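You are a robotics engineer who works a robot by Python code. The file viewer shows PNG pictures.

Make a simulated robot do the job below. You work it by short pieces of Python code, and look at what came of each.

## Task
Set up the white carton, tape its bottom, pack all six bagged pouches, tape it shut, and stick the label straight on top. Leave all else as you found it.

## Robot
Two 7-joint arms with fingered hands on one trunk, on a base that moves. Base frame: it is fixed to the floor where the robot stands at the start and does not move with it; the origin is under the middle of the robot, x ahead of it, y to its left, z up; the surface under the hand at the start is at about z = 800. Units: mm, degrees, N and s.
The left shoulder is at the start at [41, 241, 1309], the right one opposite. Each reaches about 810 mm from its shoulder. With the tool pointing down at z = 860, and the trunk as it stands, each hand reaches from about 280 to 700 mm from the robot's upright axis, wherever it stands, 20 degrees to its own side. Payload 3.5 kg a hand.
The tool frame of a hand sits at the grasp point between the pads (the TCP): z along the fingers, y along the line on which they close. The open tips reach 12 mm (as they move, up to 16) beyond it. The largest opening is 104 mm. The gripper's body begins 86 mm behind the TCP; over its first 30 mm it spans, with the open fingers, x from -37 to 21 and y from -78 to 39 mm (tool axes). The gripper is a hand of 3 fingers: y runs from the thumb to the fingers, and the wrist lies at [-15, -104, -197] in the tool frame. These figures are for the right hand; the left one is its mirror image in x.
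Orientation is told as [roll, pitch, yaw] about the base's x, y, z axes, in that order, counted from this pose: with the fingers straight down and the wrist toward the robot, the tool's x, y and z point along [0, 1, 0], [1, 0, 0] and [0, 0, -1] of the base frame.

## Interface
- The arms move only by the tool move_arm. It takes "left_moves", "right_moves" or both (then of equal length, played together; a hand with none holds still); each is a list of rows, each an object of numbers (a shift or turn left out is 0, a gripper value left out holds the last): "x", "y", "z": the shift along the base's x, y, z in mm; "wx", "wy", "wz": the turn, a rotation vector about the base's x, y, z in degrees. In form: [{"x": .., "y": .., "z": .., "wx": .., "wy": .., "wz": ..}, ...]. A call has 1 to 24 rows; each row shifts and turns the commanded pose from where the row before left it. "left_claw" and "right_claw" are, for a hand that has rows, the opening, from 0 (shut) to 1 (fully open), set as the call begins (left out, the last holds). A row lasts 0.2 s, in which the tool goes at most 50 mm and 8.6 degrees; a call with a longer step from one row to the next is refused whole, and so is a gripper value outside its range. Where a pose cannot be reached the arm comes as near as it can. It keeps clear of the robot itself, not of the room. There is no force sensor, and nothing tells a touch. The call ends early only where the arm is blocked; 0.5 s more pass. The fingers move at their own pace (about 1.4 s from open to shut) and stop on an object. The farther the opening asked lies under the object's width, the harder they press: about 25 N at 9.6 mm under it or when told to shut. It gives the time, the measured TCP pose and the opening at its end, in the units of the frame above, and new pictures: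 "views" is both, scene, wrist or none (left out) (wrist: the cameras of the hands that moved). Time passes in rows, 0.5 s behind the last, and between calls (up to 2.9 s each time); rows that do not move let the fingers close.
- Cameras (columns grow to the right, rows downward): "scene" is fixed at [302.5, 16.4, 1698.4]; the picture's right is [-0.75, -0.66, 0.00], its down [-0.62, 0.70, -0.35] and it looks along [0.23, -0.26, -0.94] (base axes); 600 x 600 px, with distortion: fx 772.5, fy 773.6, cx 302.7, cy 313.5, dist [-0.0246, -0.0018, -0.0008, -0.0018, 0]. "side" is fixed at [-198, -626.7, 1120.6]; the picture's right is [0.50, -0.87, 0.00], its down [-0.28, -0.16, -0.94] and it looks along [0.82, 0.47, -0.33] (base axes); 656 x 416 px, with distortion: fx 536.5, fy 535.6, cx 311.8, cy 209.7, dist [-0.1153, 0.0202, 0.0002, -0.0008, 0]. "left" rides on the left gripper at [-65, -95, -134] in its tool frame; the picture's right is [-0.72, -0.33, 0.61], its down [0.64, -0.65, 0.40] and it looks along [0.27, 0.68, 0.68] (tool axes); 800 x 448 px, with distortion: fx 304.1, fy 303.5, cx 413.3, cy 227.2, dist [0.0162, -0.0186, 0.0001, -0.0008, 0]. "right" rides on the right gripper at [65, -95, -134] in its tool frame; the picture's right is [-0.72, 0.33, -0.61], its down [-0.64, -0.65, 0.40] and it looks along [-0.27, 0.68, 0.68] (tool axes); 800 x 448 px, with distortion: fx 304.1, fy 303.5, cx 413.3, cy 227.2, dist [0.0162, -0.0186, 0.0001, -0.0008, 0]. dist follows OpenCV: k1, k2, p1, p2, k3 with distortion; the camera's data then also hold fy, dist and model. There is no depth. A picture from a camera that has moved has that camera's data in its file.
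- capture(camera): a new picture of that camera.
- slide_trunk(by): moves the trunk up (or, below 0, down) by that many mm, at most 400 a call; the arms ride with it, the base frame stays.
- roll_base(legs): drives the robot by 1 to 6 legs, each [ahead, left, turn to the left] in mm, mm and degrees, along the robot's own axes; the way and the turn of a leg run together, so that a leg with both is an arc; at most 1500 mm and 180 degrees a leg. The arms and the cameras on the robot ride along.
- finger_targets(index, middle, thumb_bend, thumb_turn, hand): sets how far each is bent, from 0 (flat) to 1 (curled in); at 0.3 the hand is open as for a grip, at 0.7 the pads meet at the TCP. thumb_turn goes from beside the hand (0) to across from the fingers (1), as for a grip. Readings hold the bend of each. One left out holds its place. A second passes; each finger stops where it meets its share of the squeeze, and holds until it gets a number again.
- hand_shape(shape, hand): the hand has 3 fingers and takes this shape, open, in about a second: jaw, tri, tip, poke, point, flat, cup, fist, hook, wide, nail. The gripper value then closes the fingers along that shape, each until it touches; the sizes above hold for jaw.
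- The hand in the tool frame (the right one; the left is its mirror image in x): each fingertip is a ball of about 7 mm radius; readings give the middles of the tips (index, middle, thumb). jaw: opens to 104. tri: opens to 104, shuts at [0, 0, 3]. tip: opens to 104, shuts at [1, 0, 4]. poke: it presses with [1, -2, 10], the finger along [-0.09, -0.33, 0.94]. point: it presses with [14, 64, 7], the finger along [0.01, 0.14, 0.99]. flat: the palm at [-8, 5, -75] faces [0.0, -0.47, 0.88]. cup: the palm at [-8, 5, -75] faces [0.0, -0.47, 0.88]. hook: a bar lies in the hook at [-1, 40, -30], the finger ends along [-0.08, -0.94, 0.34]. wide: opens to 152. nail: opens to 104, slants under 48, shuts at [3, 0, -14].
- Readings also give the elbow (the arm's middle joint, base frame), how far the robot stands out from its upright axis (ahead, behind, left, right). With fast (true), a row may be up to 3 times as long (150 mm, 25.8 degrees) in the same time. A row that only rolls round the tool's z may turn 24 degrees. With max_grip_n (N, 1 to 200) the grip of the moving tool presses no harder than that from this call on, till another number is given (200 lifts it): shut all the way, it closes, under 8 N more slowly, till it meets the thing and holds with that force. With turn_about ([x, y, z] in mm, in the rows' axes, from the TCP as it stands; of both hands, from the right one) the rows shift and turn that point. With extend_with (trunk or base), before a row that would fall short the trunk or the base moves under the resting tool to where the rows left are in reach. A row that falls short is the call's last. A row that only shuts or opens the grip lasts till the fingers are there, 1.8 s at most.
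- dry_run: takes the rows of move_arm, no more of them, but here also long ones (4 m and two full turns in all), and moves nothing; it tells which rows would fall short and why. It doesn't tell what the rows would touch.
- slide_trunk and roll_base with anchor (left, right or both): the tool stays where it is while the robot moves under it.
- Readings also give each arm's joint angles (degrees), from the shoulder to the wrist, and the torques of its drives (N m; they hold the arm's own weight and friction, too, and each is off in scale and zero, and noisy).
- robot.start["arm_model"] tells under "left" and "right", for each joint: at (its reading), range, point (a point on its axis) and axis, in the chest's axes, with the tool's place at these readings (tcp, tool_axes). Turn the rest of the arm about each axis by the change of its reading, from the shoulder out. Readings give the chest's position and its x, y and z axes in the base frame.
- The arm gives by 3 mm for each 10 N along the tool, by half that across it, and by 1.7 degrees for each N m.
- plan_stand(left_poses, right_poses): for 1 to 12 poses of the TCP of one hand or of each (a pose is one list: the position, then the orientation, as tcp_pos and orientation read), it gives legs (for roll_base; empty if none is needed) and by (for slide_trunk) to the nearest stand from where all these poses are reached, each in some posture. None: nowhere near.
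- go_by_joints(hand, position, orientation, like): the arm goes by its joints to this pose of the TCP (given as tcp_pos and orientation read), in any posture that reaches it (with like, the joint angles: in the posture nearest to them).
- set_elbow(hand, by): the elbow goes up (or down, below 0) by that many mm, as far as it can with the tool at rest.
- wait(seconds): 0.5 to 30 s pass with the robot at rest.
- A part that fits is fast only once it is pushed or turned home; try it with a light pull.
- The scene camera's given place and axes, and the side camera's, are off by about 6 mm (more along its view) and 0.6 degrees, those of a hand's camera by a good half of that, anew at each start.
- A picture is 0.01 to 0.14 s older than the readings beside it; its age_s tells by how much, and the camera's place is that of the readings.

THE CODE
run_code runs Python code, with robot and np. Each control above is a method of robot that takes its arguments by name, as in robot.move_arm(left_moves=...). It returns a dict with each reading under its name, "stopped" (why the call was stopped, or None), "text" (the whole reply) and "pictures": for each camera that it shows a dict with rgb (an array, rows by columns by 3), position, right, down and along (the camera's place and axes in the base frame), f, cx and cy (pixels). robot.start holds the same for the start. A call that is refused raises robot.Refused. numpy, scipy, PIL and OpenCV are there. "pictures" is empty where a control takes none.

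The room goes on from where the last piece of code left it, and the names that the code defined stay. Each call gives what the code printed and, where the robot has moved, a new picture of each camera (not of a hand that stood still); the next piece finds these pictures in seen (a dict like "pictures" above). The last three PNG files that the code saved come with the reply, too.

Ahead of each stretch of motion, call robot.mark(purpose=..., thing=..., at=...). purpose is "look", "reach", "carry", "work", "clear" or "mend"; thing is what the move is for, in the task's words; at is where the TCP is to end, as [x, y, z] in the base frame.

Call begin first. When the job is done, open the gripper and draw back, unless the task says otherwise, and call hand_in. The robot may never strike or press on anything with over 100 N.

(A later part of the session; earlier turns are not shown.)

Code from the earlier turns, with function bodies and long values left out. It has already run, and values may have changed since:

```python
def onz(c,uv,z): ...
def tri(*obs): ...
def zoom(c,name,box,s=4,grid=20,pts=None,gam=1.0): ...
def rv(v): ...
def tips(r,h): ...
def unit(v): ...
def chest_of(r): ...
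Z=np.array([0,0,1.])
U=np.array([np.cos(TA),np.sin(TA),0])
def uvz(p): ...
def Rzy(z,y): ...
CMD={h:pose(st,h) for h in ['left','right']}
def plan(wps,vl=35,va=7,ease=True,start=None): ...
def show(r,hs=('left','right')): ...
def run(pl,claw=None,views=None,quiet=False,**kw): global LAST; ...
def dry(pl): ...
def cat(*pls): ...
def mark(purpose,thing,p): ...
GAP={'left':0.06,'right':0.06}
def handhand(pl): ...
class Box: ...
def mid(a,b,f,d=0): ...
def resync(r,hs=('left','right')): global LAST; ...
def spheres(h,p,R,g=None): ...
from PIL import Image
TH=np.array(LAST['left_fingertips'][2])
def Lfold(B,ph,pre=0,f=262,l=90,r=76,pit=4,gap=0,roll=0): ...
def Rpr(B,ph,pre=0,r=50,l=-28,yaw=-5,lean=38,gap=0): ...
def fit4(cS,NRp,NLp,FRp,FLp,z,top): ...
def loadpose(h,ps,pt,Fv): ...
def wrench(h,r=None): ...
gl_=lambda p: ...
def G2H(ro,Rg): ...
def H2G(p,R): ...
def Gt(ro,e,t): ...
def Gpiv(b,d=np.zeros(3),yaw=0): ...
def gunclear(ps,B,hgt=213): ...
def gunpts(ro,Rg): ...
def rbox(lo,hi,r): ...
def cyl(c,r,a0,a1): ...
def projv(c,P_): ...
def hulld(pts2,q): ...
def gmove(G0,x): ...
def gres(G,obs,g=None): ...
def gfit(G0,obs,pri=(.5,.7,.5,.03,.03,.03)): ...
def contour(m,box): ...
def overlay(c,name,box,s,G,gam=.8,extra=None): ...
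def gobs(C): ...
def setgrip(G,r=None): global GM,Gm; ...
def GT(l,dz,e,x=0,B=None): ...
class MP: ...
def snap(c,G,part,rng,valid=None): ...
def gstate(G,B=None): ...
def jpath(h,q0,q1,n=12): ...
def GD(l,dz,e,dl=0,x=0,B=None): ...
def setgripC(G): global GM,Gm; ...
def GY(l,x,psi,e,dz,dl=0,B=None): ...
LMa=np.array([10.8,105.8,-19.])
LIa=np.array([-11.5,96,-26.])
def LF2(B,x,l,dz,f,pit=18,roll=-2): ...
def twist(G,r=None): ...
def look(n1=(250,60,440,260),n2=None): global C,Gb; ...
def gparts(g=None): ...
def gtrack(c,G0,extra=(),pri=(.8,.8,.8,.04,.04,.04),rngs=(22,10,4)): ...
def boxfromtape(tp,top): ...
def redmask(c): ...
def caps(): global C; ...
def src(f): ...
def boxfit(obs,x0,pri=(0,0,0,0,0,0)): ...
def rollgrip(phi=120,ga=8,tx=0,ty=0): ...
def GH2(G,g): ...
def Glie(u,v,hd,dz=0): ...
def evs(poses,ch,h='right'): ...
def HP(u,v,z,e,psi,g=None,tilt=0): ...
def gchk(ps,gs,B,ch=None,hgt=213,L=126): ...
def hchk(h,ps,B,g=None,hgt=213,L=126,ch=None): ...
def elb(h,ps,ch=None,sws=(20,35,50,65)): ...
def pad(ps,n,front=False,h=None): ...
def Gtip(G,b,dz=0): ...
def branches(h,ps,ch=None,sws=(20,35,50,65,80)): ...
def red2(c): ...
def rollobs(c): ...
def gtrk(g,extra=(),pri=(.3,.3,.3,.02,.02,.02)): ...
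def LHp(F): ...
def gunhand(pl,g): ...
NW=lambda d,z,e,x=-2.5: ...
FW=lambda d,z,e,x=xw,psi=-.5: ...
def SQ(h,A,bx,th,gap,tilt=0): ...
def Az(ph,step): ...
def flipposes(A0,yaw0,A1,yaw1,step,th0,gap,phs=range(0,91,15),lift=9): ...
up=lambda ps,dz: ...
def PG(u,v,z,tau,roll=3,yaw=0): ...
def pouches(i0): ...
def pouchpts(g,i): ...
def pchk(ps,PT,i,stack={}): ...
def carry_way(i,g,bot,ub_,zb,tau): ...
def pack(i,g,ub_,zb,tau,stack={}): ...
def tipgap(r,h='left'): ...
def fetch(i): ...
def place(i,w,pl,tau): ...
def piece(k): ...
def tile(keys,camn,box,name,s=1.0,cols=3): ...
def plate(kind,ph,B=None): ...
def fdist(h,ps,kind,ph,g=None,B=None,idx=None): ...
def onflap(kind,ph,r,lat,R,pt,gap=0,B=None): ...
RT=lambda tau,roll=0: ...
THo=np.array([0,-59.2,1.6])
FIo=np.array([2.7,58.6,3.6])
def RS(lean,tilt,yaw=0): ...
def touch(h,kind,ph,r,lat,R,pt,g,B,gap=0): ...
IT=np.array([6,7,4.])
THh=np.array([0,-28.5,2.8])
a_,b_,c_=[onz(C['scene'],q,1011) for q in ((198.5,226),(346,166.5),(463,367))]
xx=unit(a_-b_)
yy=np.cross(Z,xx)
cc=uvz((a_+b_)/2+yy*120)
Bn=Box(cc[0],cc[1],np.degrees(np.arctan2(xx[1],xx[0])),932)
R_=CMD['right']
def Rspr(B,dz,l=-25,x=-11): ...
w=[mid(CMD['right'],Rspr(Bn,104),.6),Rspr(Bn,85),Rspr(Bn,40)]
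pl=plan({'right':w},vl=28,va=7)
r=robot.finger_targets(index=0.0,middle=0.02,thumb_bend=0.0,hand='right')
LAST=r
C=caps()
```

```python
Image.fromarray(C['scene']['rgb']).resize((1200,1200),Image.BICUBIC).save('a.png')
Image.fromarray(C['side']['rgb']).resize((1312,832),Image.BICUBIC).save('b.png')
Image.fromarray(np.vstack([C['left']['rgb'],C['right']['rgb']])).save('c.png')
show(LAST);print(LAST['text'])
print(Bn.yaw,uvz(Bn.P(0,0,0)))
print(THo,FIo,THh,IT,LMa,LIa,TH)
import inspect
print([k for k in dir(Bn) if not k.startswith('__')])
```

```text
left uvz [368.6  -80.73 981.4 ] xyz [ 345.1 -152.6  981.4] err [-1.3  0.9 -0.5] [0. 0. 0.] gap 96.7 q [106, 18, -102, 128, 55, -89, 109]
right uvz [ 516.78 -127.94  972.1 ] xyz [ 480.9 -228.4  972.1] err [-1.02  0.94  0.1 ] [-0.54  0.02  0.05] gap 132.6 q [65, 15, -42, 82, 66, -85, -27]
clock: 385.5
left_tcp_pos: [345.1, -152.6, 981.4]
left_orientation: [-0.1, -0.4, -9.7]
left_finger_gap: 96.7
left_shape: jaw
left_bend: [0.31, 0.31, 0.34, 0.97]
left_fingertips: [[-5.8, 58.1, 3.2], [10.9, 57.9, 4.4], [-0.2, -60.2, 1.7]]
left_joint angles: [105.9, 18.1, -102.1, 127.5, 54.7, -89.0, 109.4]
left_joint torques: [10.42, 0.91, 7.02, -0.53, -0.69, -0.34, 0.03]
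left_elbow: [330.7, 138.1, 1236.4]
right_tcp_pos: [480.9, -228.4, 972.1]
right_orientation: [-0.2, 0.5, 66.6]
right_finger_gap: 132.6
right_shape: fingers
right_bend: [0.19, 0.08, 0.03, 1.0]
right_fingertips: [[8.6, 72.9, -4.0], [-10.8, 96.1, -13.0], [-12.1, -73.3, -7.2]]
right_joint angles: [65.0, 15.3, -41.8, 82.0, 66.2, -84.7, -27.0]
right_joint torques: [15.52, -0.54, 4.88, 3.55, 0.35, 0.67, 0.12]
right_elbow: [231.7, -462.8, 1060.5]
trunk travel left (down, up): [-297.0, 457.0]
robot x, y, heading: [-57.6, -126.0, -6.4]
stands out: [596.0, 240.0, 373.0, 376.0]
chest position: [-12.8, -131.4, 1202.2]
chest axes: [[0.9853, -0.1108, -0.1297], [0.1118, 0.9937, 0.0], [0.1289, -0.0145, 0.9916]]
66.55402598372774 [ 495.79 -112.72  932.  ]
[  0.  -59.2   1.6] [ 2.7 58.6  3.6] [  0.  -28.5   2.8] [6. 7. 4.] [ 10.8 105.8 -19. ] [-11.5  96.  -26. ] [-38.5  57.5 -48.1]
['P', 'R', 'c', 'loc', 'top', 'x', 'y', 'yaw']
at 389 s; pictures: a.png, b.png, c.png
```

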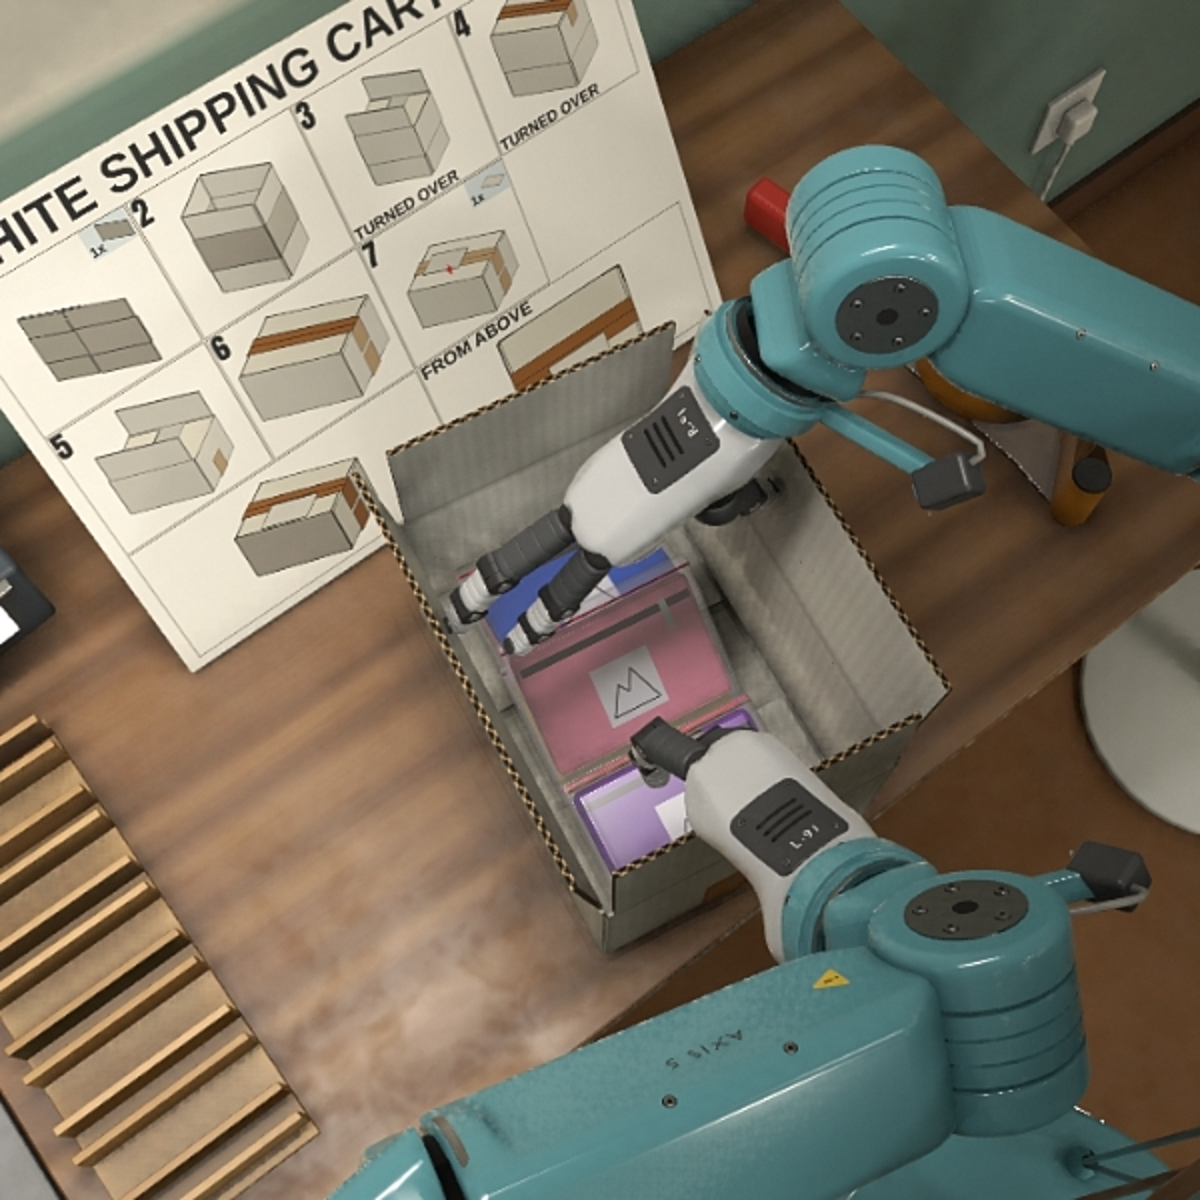

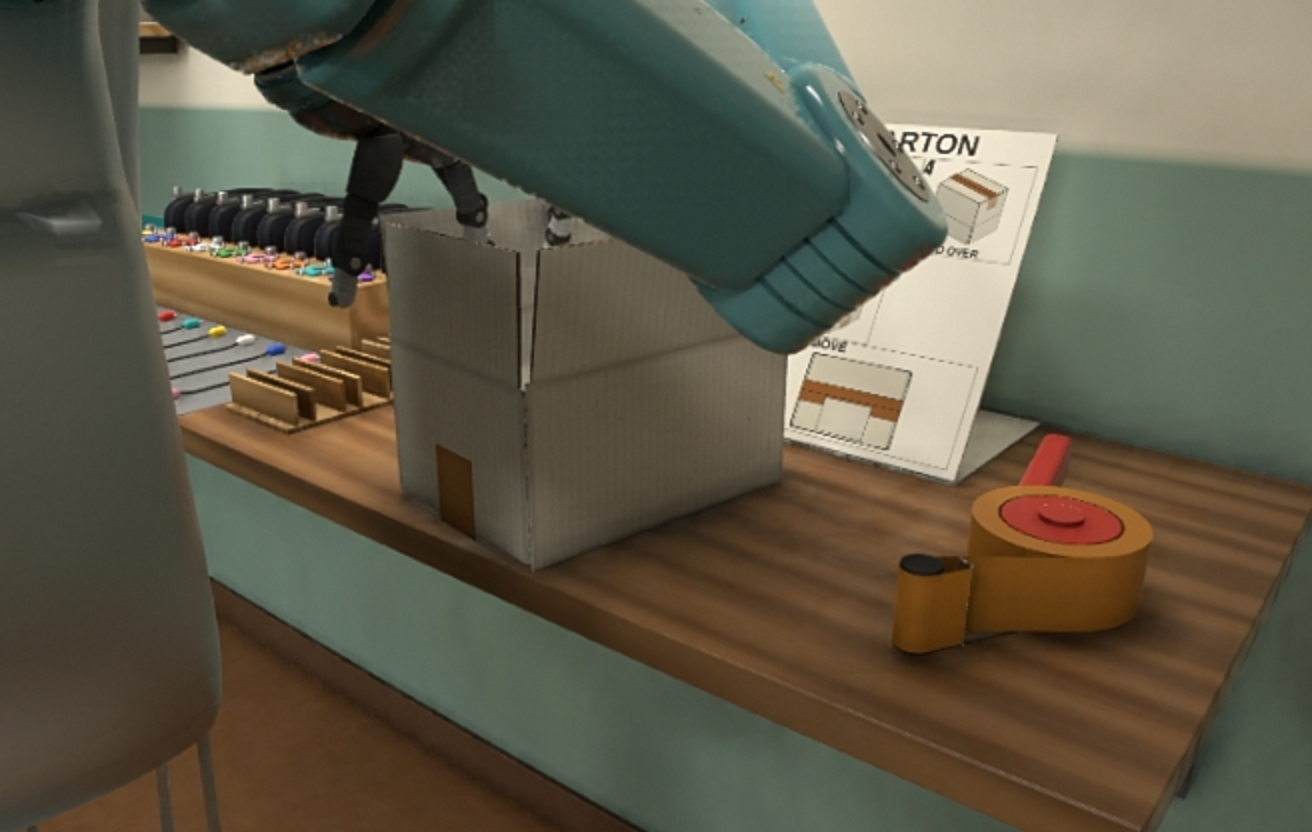

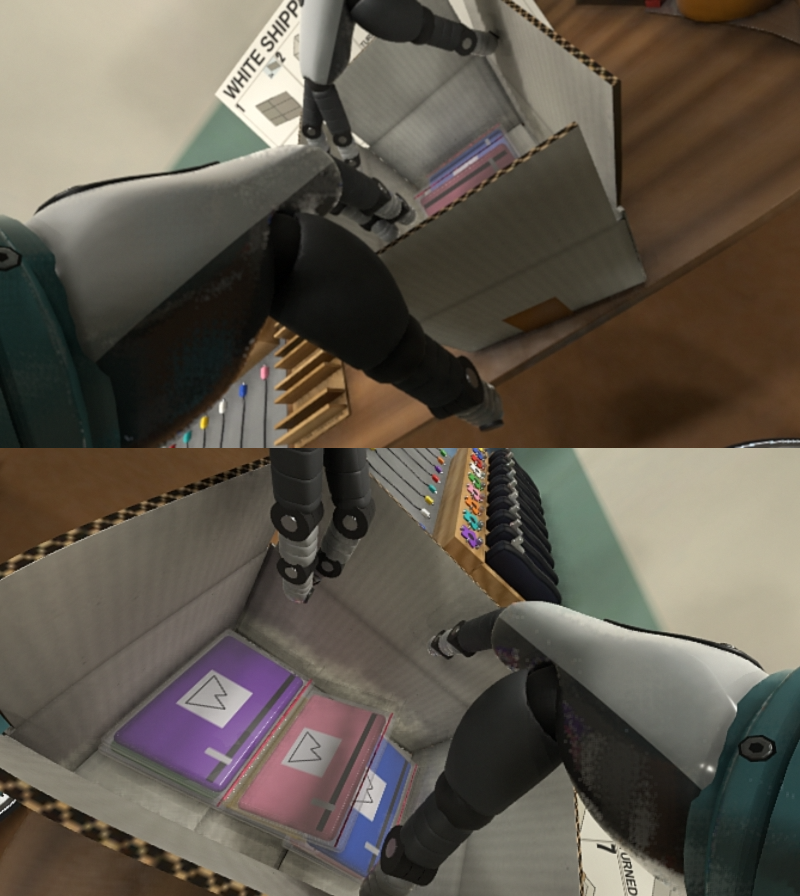

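```python
import linecache
zoom(C['scene'],'a.png',(160,140,490,490),3,20,None,.8)
zoom(C['side'],'b.png',(180,90,410,300),5,10,None,.8)
zoom(C['left'],'c.png',(440,40,680,340),4,20,None,.7)
```

```text
at 389 s; pictures: a.png, b.png, c.png
```

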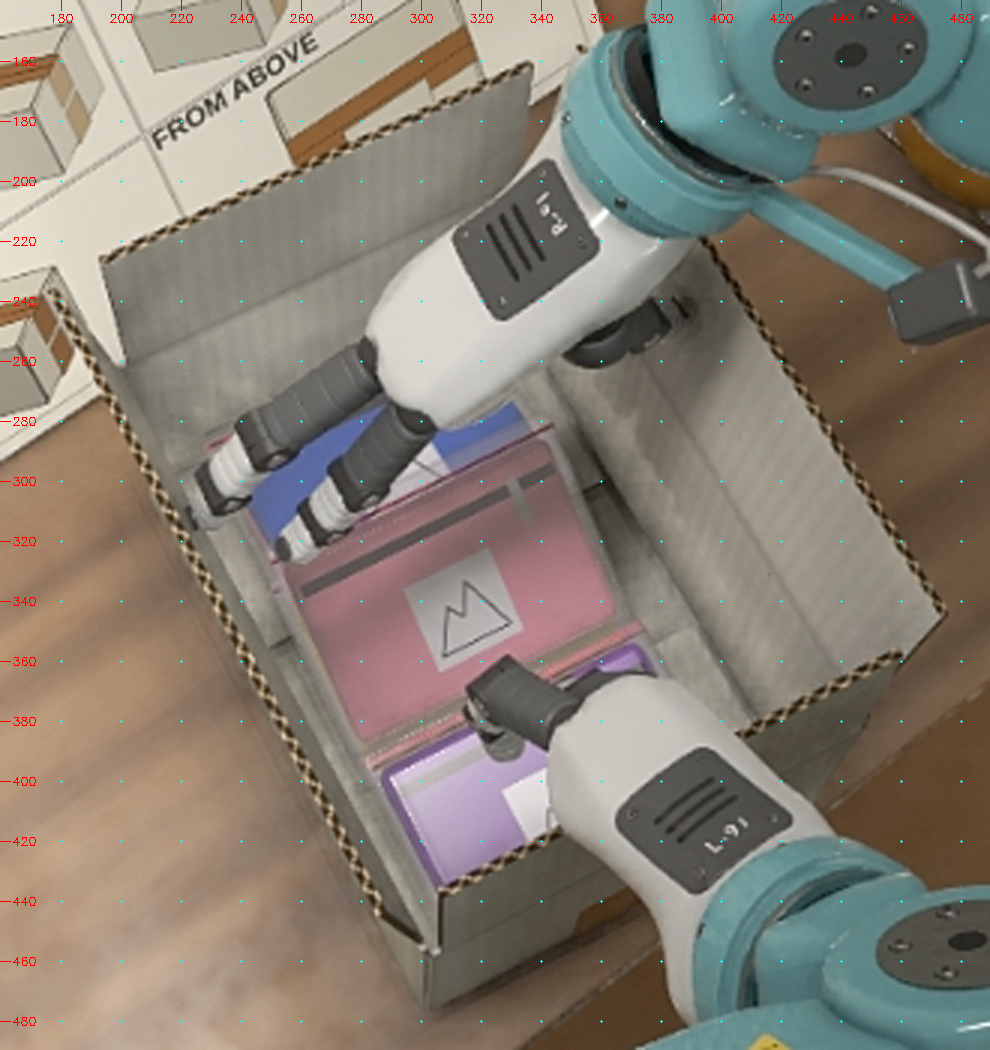

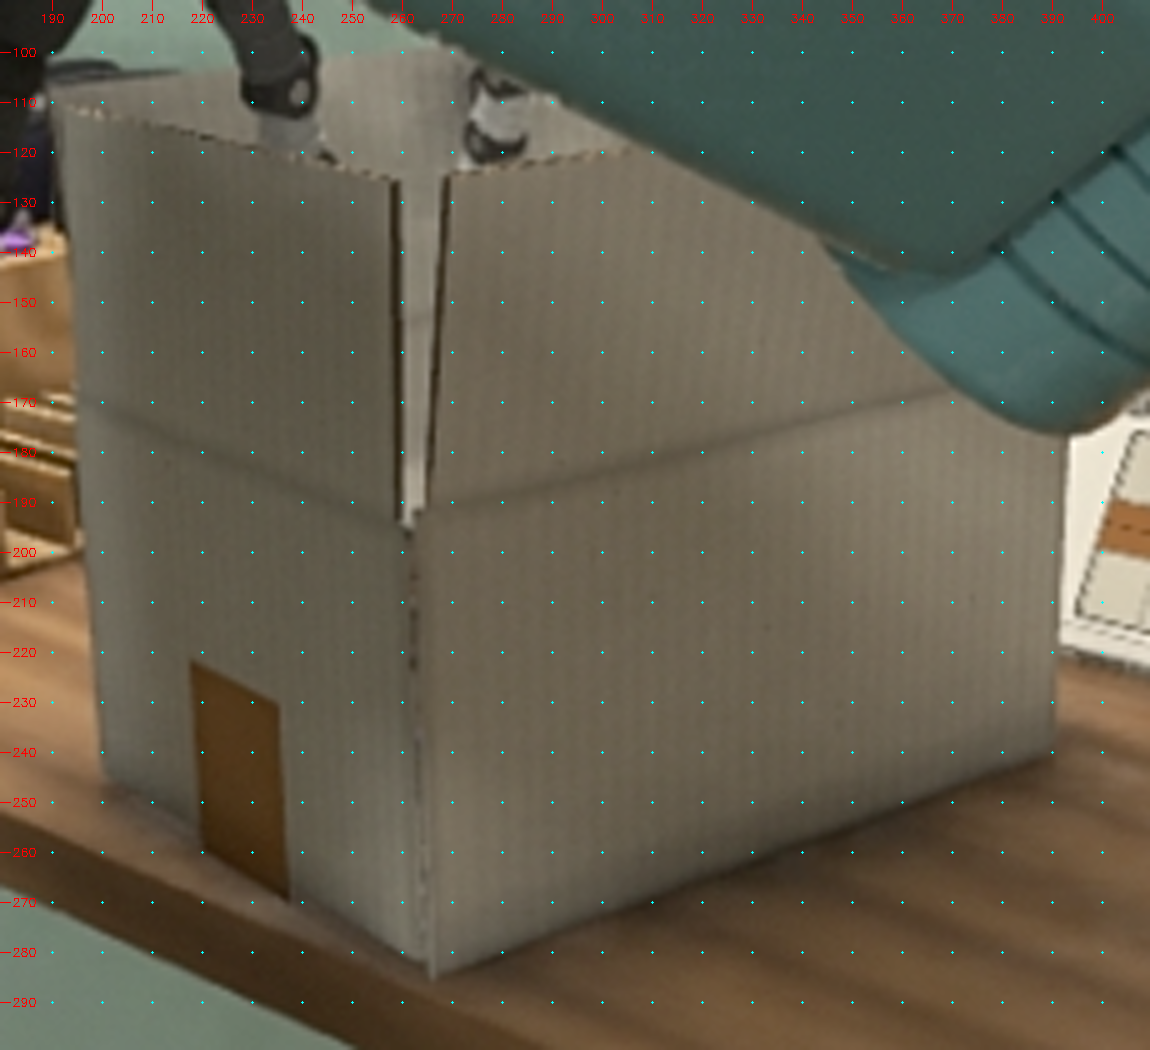

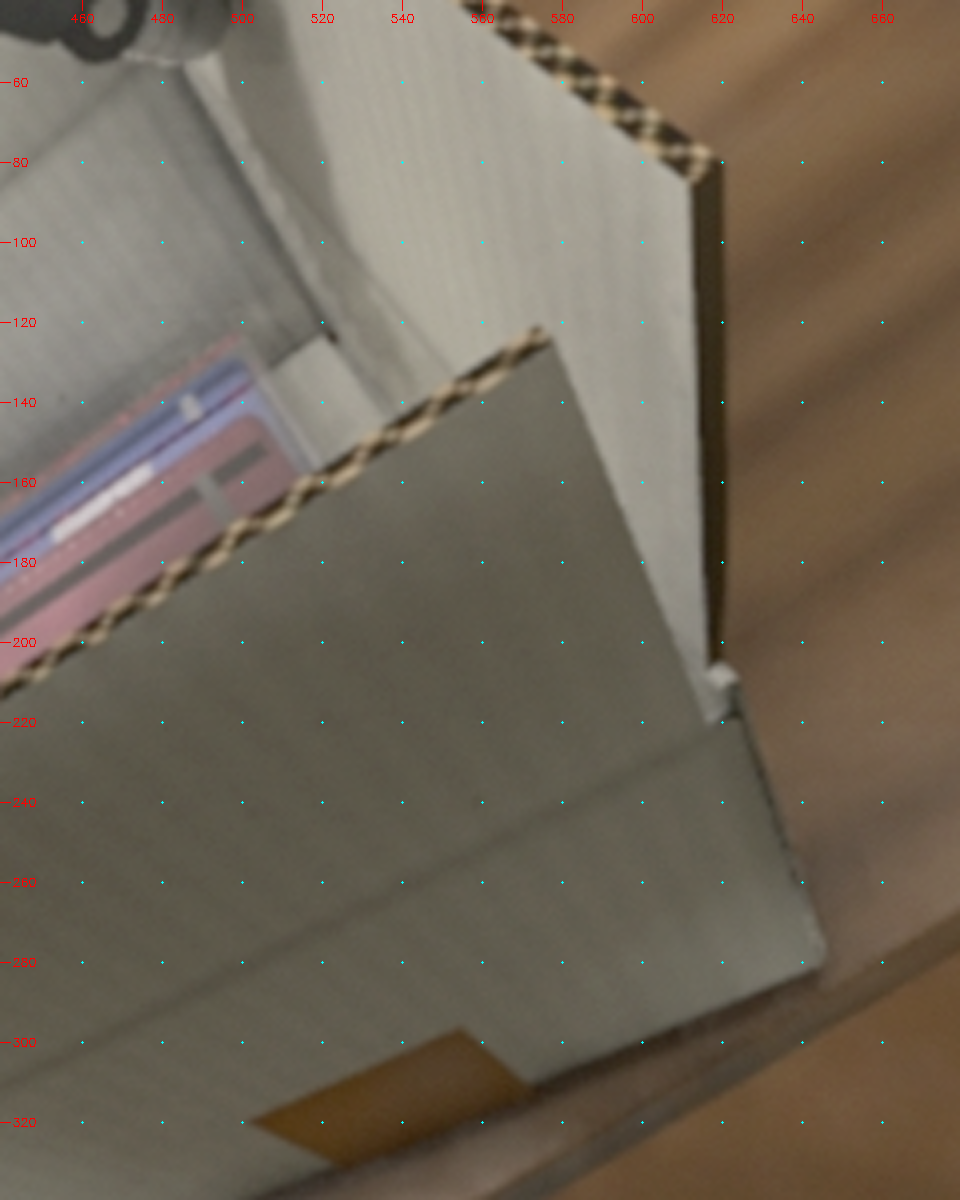

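```python
S=C['scene']
B=fit4(S,(460,357.5),(306,436),(336.5,161.5),(193.5,226.5),1012,932)
print('left flap',B.loc(onz(S,(285.5,444),1015)).round(1),B.loc(onz(S,(177,235),1015)).round(1),'right',B.loc(onz(S,(474,343),1015)).round(1))
print('bottom',[ (uvz(onz(C['side'],q,801)).round(1),B.loc(onz(C['side'],q,801)).round(1)) for q in ((266,285),(390.5,240.5),(200,245))],B.loc(onz(S,(303,476),801)).round(1),B.loc(onz(C['left'],(645.5,281),801)).round(1))
print('tips',B.loc(tips(LAST,'right')).round(1),B.loc(tips(LAST,'left')).round(1))
print(tri([(C['scene'],(474,343)),(C['side'],(269,124.5)),(C['left'],(616,80))]) if True else '')
```

```text
[ 501.5 -114.8 1012. ] 69.7 [[ -81.3  120.4   80. ]
 [  81.3  117.8   80. ]
 [ -81.1 -118.5   80. ]
 [  81.1 -119.7   80. ]]
left flap [101.3 116.1  83. ] [  99.7 -117.3   83. ] right [-99.6 115.   83. ]
bottom [(array([ 367.6, -185.8,  801. ]), array([ -90.6,  121.5, -131. ])), (array([ 603.3, -224.7,  801. ]), array([ -93.1, -117.4, -131. ])), (array([395.9,  -9.7, 801. ]), array([  87.7,  120.5, -131. ]))] [  83.6  121.2 -131. ] [ -88.4  121.8 -131. ]
tips [[ 62.6 -12.5  43.4]
 [ 84.8 -33.1  52.3]
 [-84.4 -25.2  48. ]] [[ 18.3  78.4  46.6]
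 [ 34.7  81.6  45.4]
 [  2.1 195.7  47.3]]
Traceback (most recent call last):
  File "code266", line 6, in <module>
    print(tri([(C['scene'],(474,343)),(C['side'],(269,124.5)),(C['left'],(616,80))]) if True else '')
          ~~~^^^^^^^^^^^^^^^^^^^^^^^^^^^^^^^^^^^^^^^^^^^^^^^^^^^^^^^^^^^^^^^^^^^^^^^
  File "code2", line 15, in tri
    for c,uv in obs:
        ^^^^
ValueError: too many values to unpack (expected 2)
at 389 s; pictures: none, as the robot has not moved
```

```python
Bn=Box(501.3,-115.8,69.7,932);Bt=Box(487,-124,78.5,932)
def carry(ps,B0,B1,dz=0):
    Rz=rv(Z*(B1.yaw-B0.yaw));return B1.P(0,0,dz)+Rz@(ps[0]-B0.P(0,0,0)),Rz@ps[1]
R_=CMD['right'];w=[up(R_,-14),up(R_,-26),mid(up(R_,-30),carry(R_,Bn,Bt,-30),.45),carry(R_,Bn,Bt,-30)]
pl=plan({'right':w},vl=11,va=3.2,ease=False);n=len(pl['right'])
L1=(Bt.P(8,128,52),RT(0));pl['left']=pad(plan({'left':[L1]},vl=12,va=2,ease=False)['left'],n,True,'left')
print(n,uvz(L1[0]),uvz(w[-1][0]));GAP.update(left=1,right=1);handhand(pl);d=dry(pl);print(evs(pl['right'],chest_of(LAST)),evs(pl['left'],chest_of(LAST),'left'))
```

```text
6 [ 359. -116.  984.] [ 505.44 -134.15  942.  ]
hand-hand [63, 63, 64, 59, 56, 54]
every row is in reach
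left fingertips at the last pose, as now bent (base frame): [[385.0, -202.0, 981.0], [388.0, -186.0, 980.0], [270.0, -173.0, 982.0]]
right fingertips at the last pose, as now bent (base frame): [[479.0, -158.0, 947.0], [504.0, -142.0, 956.0], [463.0, -306.0, 950.0]]
(50, [50, 50, 50, 50, 51, 51]) (17, [17, 17, 17, 18, 19, 19])
at 391 s; pictures: scene, side
```

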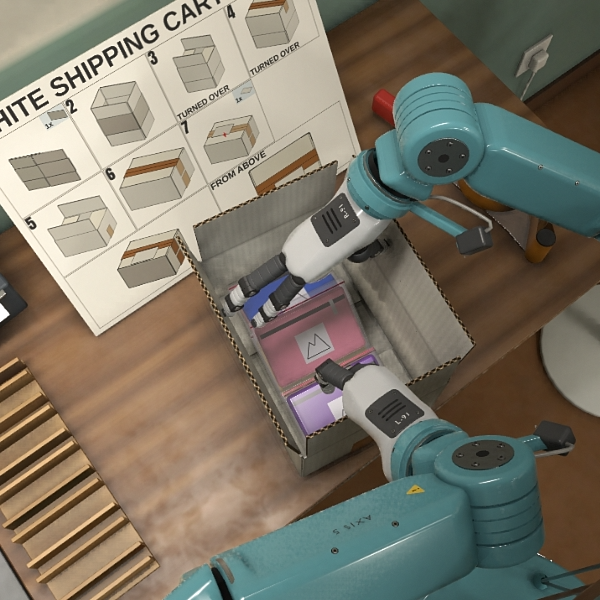

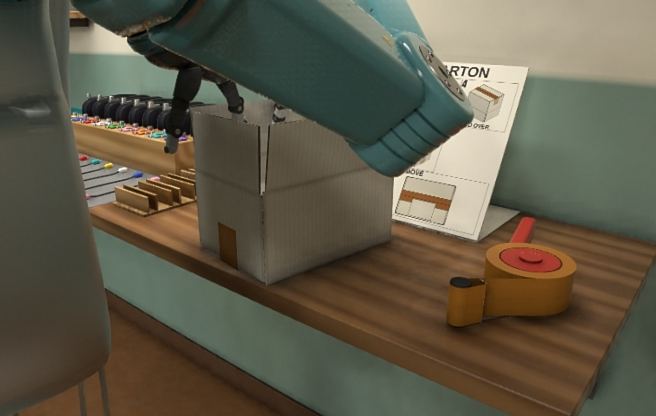

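```python
mark('mend','white carton: crease the long flaps outward and square it',w[-1][0]);r=run(pl);print(r['right_bend'],r['right_fingertips'],wrench('right'))
caps();zoom(C['scene'],'a.png',(160,140,520,500),3,20,None,.8)
```

```text
right uvz [ 504.88 -134.14  944.5 ] xyz [ 468.  -232.1  944.5] err [-0.55  0.13  2.5 ] [ 0.14 -0.24 -0.45] gap 141.2 q [62, 16, -42, 81, 70, -84, -37]
left uvz [ 358.69 -114.28  984.5 ] xyz [ 328.7 -183.5  984.5] err [0.03 1.74 0.5 ] [ 0.37 -0.18 -0.1 ] gap 96.7 q [105, 11, -100, 125, 56, -91, 110]
[0.1, 0.09, 0.15, 1.0] [[10.0, 84.6, -12.8], [-11.3, 93.1, -6.5], [-28.1, -65.6, -7.7]] (array([-3.6,  0.9,  8.3]), array([ 0.08, -0.14, -0.27]))
at 394 s; pictures: scene, right, left, side, a.png
```

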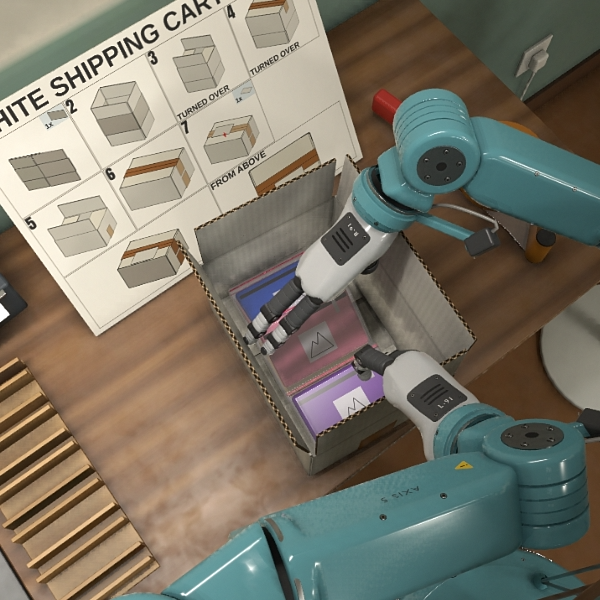

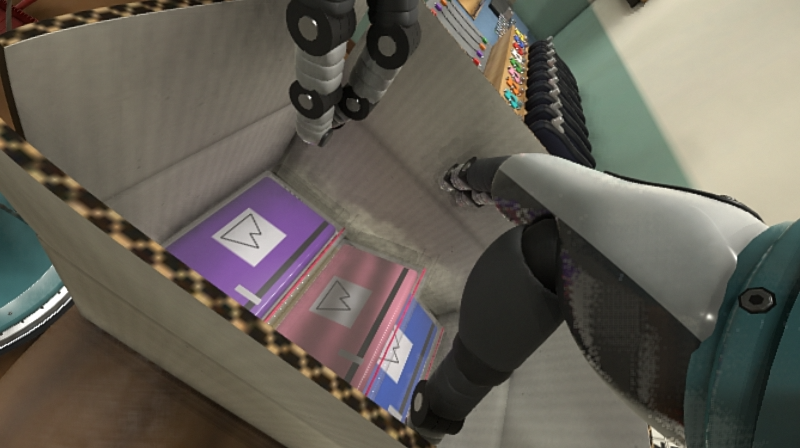

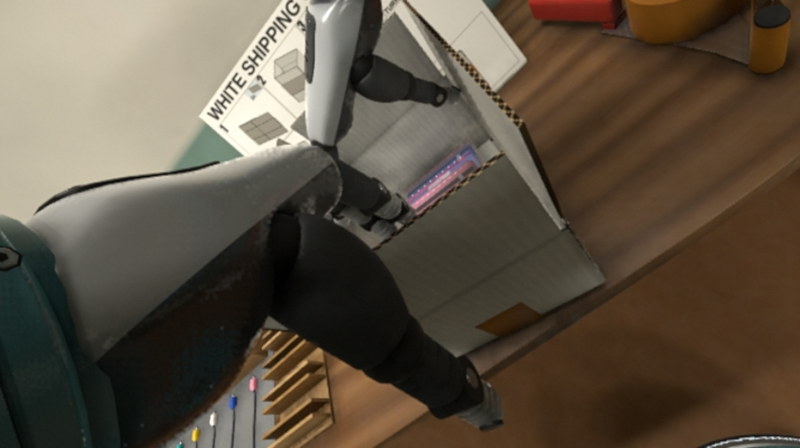

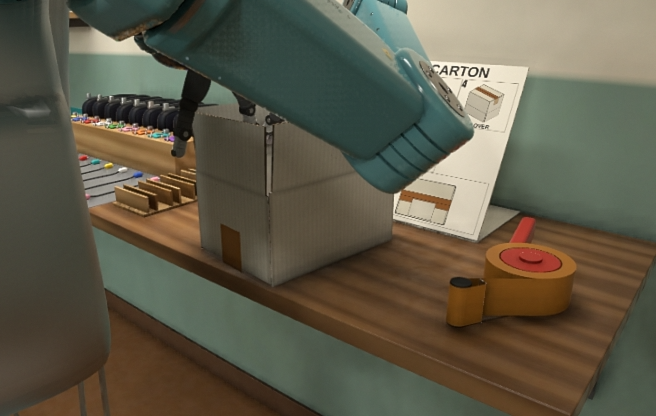

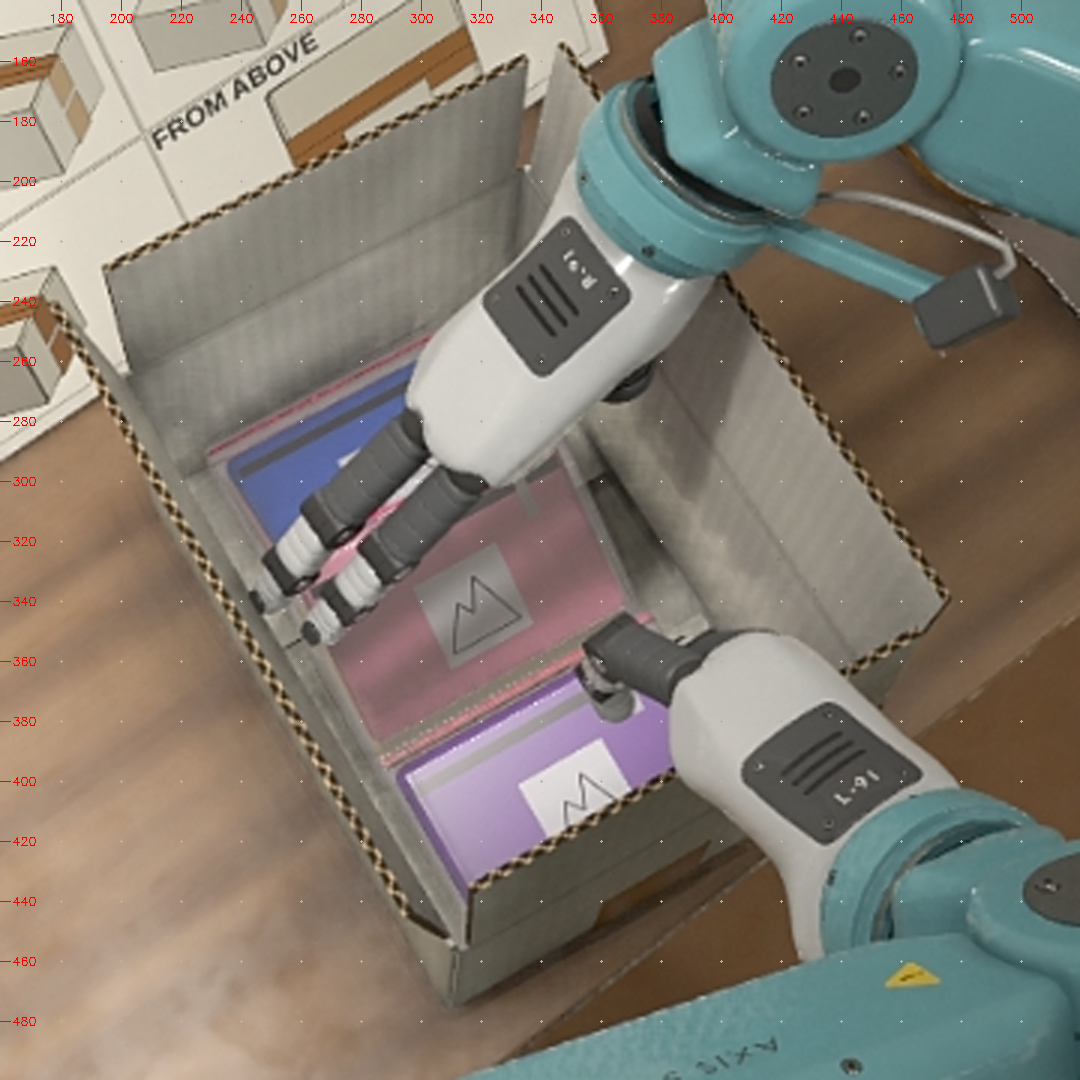

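```python
S=C['scene']
Bn=fit4(S,(468,349.5),(316,435),(335,160),(194.5,229.5),1012,932)
print('left flap',Bn.loc(onz(S,(295,444),1015)).round(1),Bn.loc(onz(S,(176.5,241),1015)).round(1),'right',Bn.loc(onz(S,(475,338.5),1015)).round(1),Bn.loc(onz(S,(347,155.5),1015)).round(1))
print('tips',Bn.loc(tips(LAST,'right')).round(1),Bn.loc(tips(LAST,'left')).round(1))
yw=Bn.yaw-78.5
for g,yt in ((.4,-28.5),(.3,-23.4)):
  for ph in (0,20,35,45,55):
    L_=onflap('near',ph,66,8,rv(Z*yw)@RT(-4),np.array([0,yt,2.8]),1,Bn);GAP.update(left=g,right=1)
    print(g,ph,uvz(L_[0]).round(),[fdist('left',L_,k,a,g,Bn) for k,a in (('near',ph),('left',-8),('right',-5))],fdist('left',L_,'near',ph,g,Bn,idx=range(12,19)),fdist('right',CMD['right'],'near',ph,1,Bn),evs([L_],chest_of(LAST),'left')[0],end=' ');handhand({'left':[L_],'right':[CMD['right']]})
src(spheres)
```

```text
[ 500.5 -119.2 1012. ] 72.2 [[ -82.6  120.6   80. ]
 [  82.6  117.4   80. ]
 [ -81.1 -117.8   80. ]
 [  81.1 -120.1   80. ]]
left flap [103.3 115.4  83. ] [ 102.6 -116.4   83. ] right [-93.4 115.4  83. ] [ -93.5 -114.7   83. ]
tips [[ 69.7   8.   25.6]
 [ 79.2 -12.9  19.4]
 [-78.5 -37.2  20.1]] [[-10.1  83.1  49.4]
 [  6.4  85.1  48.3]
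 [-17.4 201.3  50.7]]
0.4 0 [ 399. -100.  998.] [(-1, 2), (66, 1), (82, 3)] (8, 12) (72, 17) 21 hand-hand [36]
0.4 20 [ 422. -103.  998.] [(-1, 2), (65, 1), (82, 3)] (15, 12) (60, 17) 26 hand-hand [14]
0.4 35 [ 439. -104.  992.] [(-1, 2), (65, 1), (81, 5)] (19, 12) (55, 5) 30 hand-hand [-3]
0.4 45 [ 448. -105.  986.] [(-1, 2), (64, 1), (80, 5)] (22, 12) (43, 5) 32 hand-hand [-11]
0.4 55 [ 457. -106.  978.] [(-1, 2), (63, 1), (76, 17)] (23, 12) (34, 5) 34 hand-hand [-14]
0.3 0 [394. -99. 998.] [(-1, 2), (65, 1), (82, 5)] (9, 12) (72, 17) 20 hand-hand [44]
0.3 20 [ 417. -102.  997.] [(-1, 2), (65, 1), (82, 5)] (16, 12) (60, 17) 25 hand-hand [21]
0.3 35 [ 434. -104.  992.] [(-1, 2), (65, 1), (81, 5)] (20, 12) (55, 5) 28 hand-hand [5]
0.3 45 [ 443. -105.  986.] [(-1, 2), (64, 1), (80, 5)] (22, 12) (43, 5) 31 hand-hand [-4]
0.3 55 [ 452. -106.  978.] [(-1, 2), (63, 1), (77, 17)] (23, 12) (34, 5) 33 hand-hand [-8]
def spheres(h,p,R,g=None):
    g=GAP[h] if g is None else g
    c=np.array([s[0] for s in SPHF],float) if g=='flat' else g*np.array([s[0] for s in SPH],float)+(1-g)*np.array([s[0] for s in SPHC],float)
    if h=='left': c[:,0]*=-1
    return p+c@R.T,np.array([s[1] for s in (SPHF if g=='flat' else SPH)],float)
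at 394 s; pictures: none, as the robot has not moved
```

```python
TH22=np.array([0,-19.3,3.]);RL=rv(Z*yw*.6)@RT(-3)
w=[onflap('near',ph,67,8,RL,TH22,gp,Bn) for ph,gp in ((0,6),(10,1),(21,1),(32,1))]
pa=plan({'left':[w[0]]},vl=7,va=2,ease=False);pl=cat(pa,{'left':[w[1],w[2],mid(w[2],w[3],.6),w[3]]});print(len(pl['left']))
GAP.update(left=.22);handhand({'left':pl['left'],'right':[CMD['right']]*len(pl['left'])});print(fdist('left',w[3],'near',32,.22,Bn,idx=range(12,19)))
mark('work','near short top flap of the white carton',w[-1][0]);r=run(pl,claw={'left':.22},max_grip_n=15);print(r['left_fingertips'],wrench('left'))
caps();zoom(C['scene'],'a.png',(160,140,520,500),3,20,None,.8)
```

```text
10
hand-hand [73, 69, 65, 61, 58, 54, 37, 24, 17, 12]
(20, 12)
left uvz [ 427.34 -101.13  995.2 ] xyz [ 398.6 -184.3  995.2] err [0.54 0.98 1.58] [ 0.34  0.11 -0.28] gap 21.9 q [106, 17, -101, 116, 53, -81, 97]
[[-6.0, 17.4, 4.1], [11.1, 18.0, 3.9], [1.5, -21.4, 3.2]] (array([3.8, 6.5, 5.3]), array([ 0.2 ,  0.07, -0.17]))
at 397 s; pictures: scene, right, left, side, a.png
```

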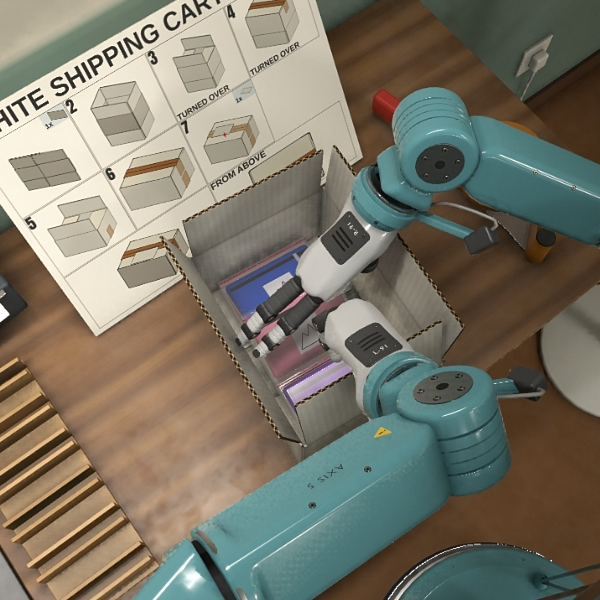

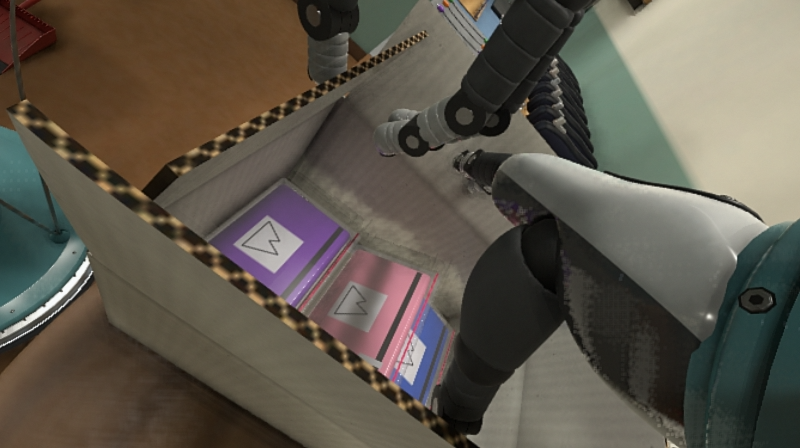

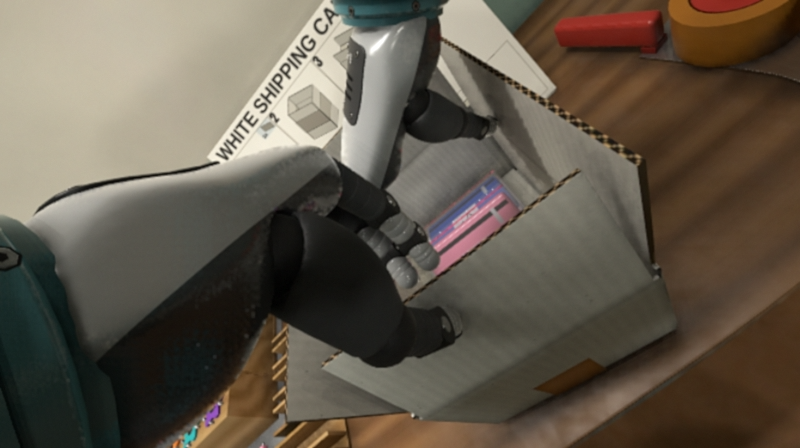

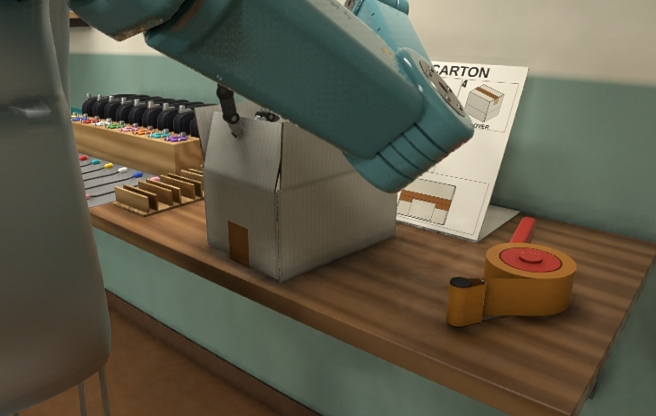

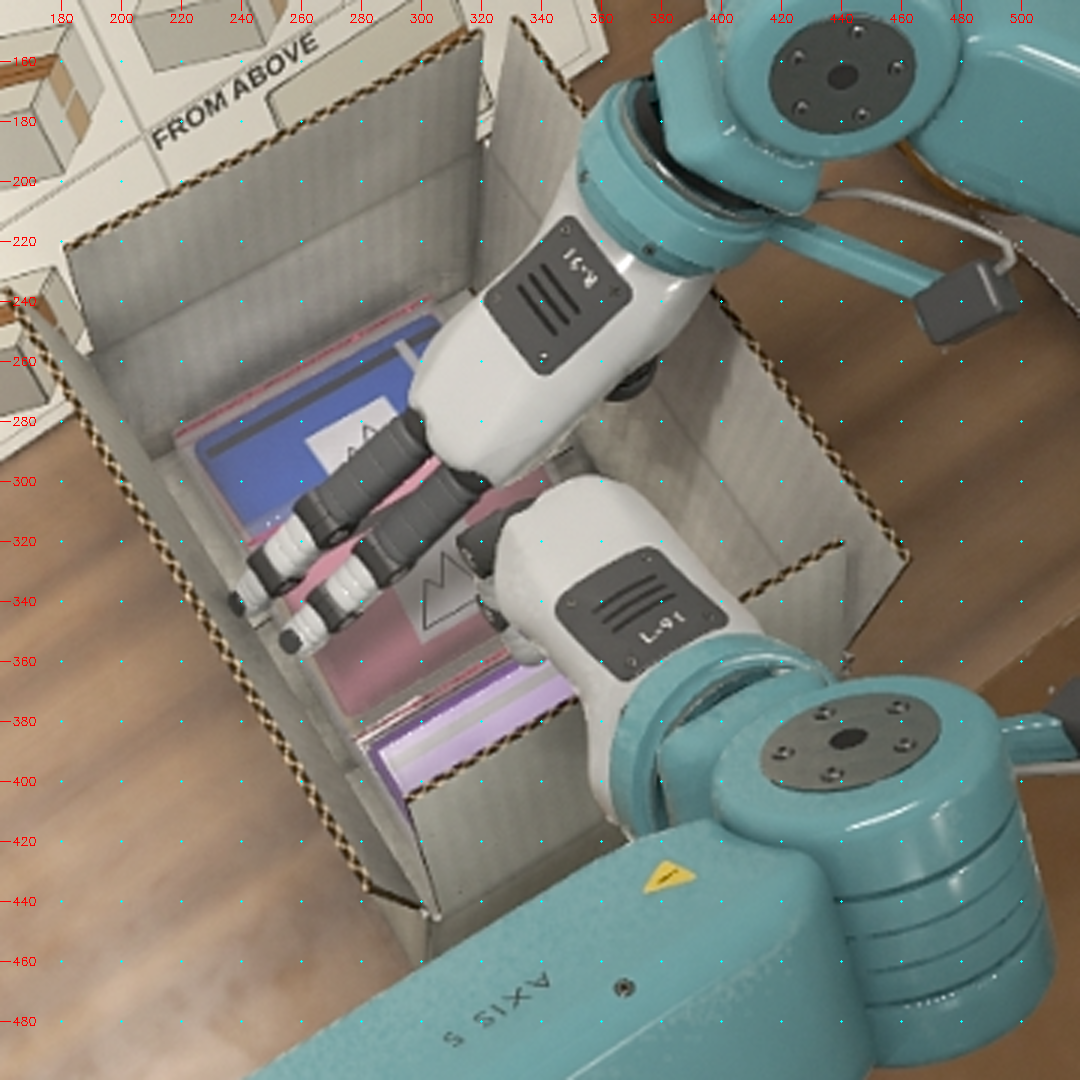

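```python
S=C['scene']
def boxfar(S,FL,FR,z=1012,l=-119.5):
    a_,b_=onz(S,FL,z),onz(S,FR,z);xx=unit(a_-b_);yy=np.cross(Z,xx);cc=uvz((a_+b_)/2-yy*l);B=Box(cc[0],cc[1],np.degrees(np.arctan2(xx[1],xx[0])),932);print(cc.round(1),round(B.yaw,1),np.linalg.norm(a_-b_).round(1));return B
Bn=boxfar(S,(181,222.5),(320,150.5))
print('left flap',Bn.loc(onz(S,(282.5,436),1013)).round(1),Bn.loc(onz(S,(162,237),1013)).round(1),'right',Bn.loc(onz(S,(462,325.5),1015)).round(1),Bn.loc(onz(S,(331,146),1015)).round(1),'near',Bn.loc(onz(S,(295,406),1007)).round(1),Bn.loc(onz(S,(440,320.5),1007)).round(1),'corner',Bn.loc(onz(S,(304,445),931)).round(1))
print([Bn.loc(onz(C['side'],q,801)).round(1) for q in ((279,281),(396,238),(208,246))])
r=robot.capture(camera='right');print({k:r[k] for k in r if 'tips' in k or 'bend' in k})
print('tips',Bn.loc(tips(LAST,'right')).round(1),Bn.loc(tips(LAST,'left')).round(1),LAST['right_bend'])
```

```text
[ 516.2 -114.3 1012. ] 72.7 162.7
left flap [103.7 117.2  81. ] [ 105.  -114.5   81. ] right [-95.7 114.5  83. ] [ -92.9 -116.7   83. ] near [79.1 98.  75. ] [-83.5  97.9  75. ] corner [ 82.4 121.3  -1. ]
[array([ -88.8,  120.7, -131. ]), array([-100.5, -112.5, -131. ]), array([  79.9,  123.3, -131. ])]
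{}
tips [[ 73.6  25.6  34.6]
 [ 80.4   0.9  24. ]
 [-78.9 -34.8  22.2]] [[ -1.3  71.9  59.9]
 [ 15.8  71.9  60.2]
 [  5.1 111.   59. ]] [0.0, 0.03, 0.17, 1.0]
at 397 s; pictures: none, as the robot has not moved
```

```python
yw=Bn.yaw-78.5;ch=chest_of(LAST)
R0_=touch('right','far',0,70,-4,RS(-22,-3,yw*.5),IT,0,Bn,7);R_=CMD['right'];print(Bn.loc(R_[0]),uvz(R0_[0]),evs([R0_],ch))
wR=[(Bn.P(-10,-30,34),R_[1]),(Bn.P(-8,-55,78),mid(R_,R0_,.3)[1]),(Bn.P(-5,-105,104),mid(R_,R0_,.7)[1]),(R0_[0]+Z*26-Bn.y*1,R0_[1]),R0_]
plR=plan({'right':wR},vl=26,va=6);n=len(plR['right']);gs=np.clip(1.25-np.arange(1,n+1)*.2,0,1.4)
print(n,[[fdist('right',p,k_,a_,min(g_,1),Bn)[0] for k_,a_ in (('far',0),('right',-3),('left',-3))] for p,g_ in zip(plR['right'],gs)]);GAP.update(right=.8)
handhand({'right':plR['right'],'left':[CMD['left']]*n});print(evs(plR['right'],ch));d=dry(plR);print([Bn.loc(p[0]).round().tolist() for p in plR['right']])
```

```text
[-20.81   8.67  10.  ] [ 666.09 -140.14 1003.79] (13, [13])
10 [[80, -2, 29], [75, 12, 28], [63, 23, 31], [51, 32, 43], [34, 45, 53], [18, 58, 62], [11, 60, 63], [17, 58, 64], [13, 54, 59], [7, 46, 54]]
hand-hand [25, 43, 57, 70, 87, 102, 111, 124, 121, 114]
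(11, [49, 45, 44, 44, 42, 33, 23, 11, 12, 13])
every row is in reach
right fingertips at the last pose, as now bent (base frame): [[631.0, -172.0, 1017.0], [656.0, -171.0, 1019.0], [640.0, -336.0, 1032.0]]
[[-17.0, -3.0, 15.0], [-11.0, -24.0, 29.0], [-9.0, -39.0, 48.0], [-8.0, -50.0, 72.0], [-7.0, -68.0, 89.0], [-5.0, -91.0, 101.0], [-6.0, -117.0, 104.0], [-10.0, -147.0, 100.0], [-11.0, -153.0, 88.0], [-11.0, -152.0, 72.0]]
at 397 s; pictures: scene, side
```

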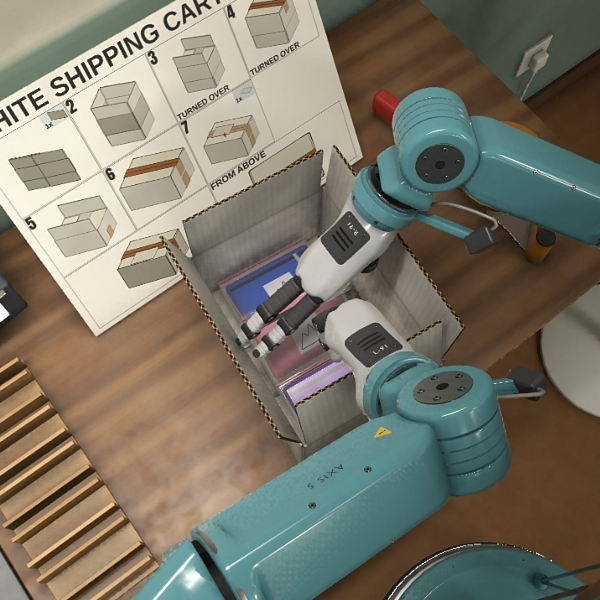

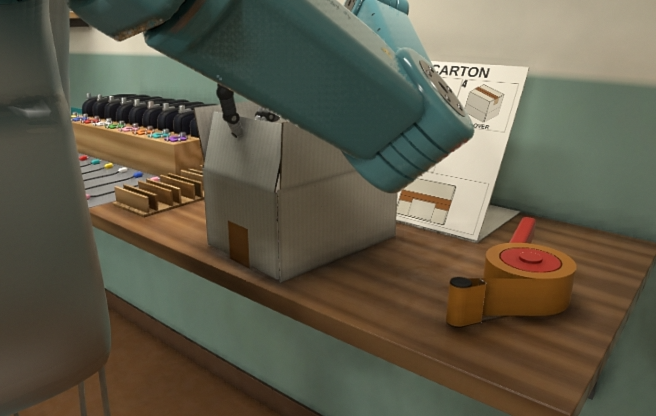

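```python
mark('reach','far short top flap of the white carton',R0_[0])
r=run({'right':[mid(CMD['right'],plR['right'][0],.3)]+plR['right'][:5]},claw={'right':0},max_grip_n=15);print(r['right_fingertips'])
caps();zoom(C['scene'],'a.png',(150,130,510,490),3,20,None,.8)
```

```text
right uvz [ 582.24 -125.64 1021.1 ] xyz [ 545.5 -239.2 1021.1] err [0.02 2.47 0.57] [ 0.03  0.11 -0.02] gap 63.4 q [77, 10, -42, 63, 68, -84, -47]
[[5.8, 55.0, 4.1], [-11.4, 29.0, 3.6], [-1.0, -32.9, 2.9]]
at 401 s; pictures: scene, right, side, a.png
```

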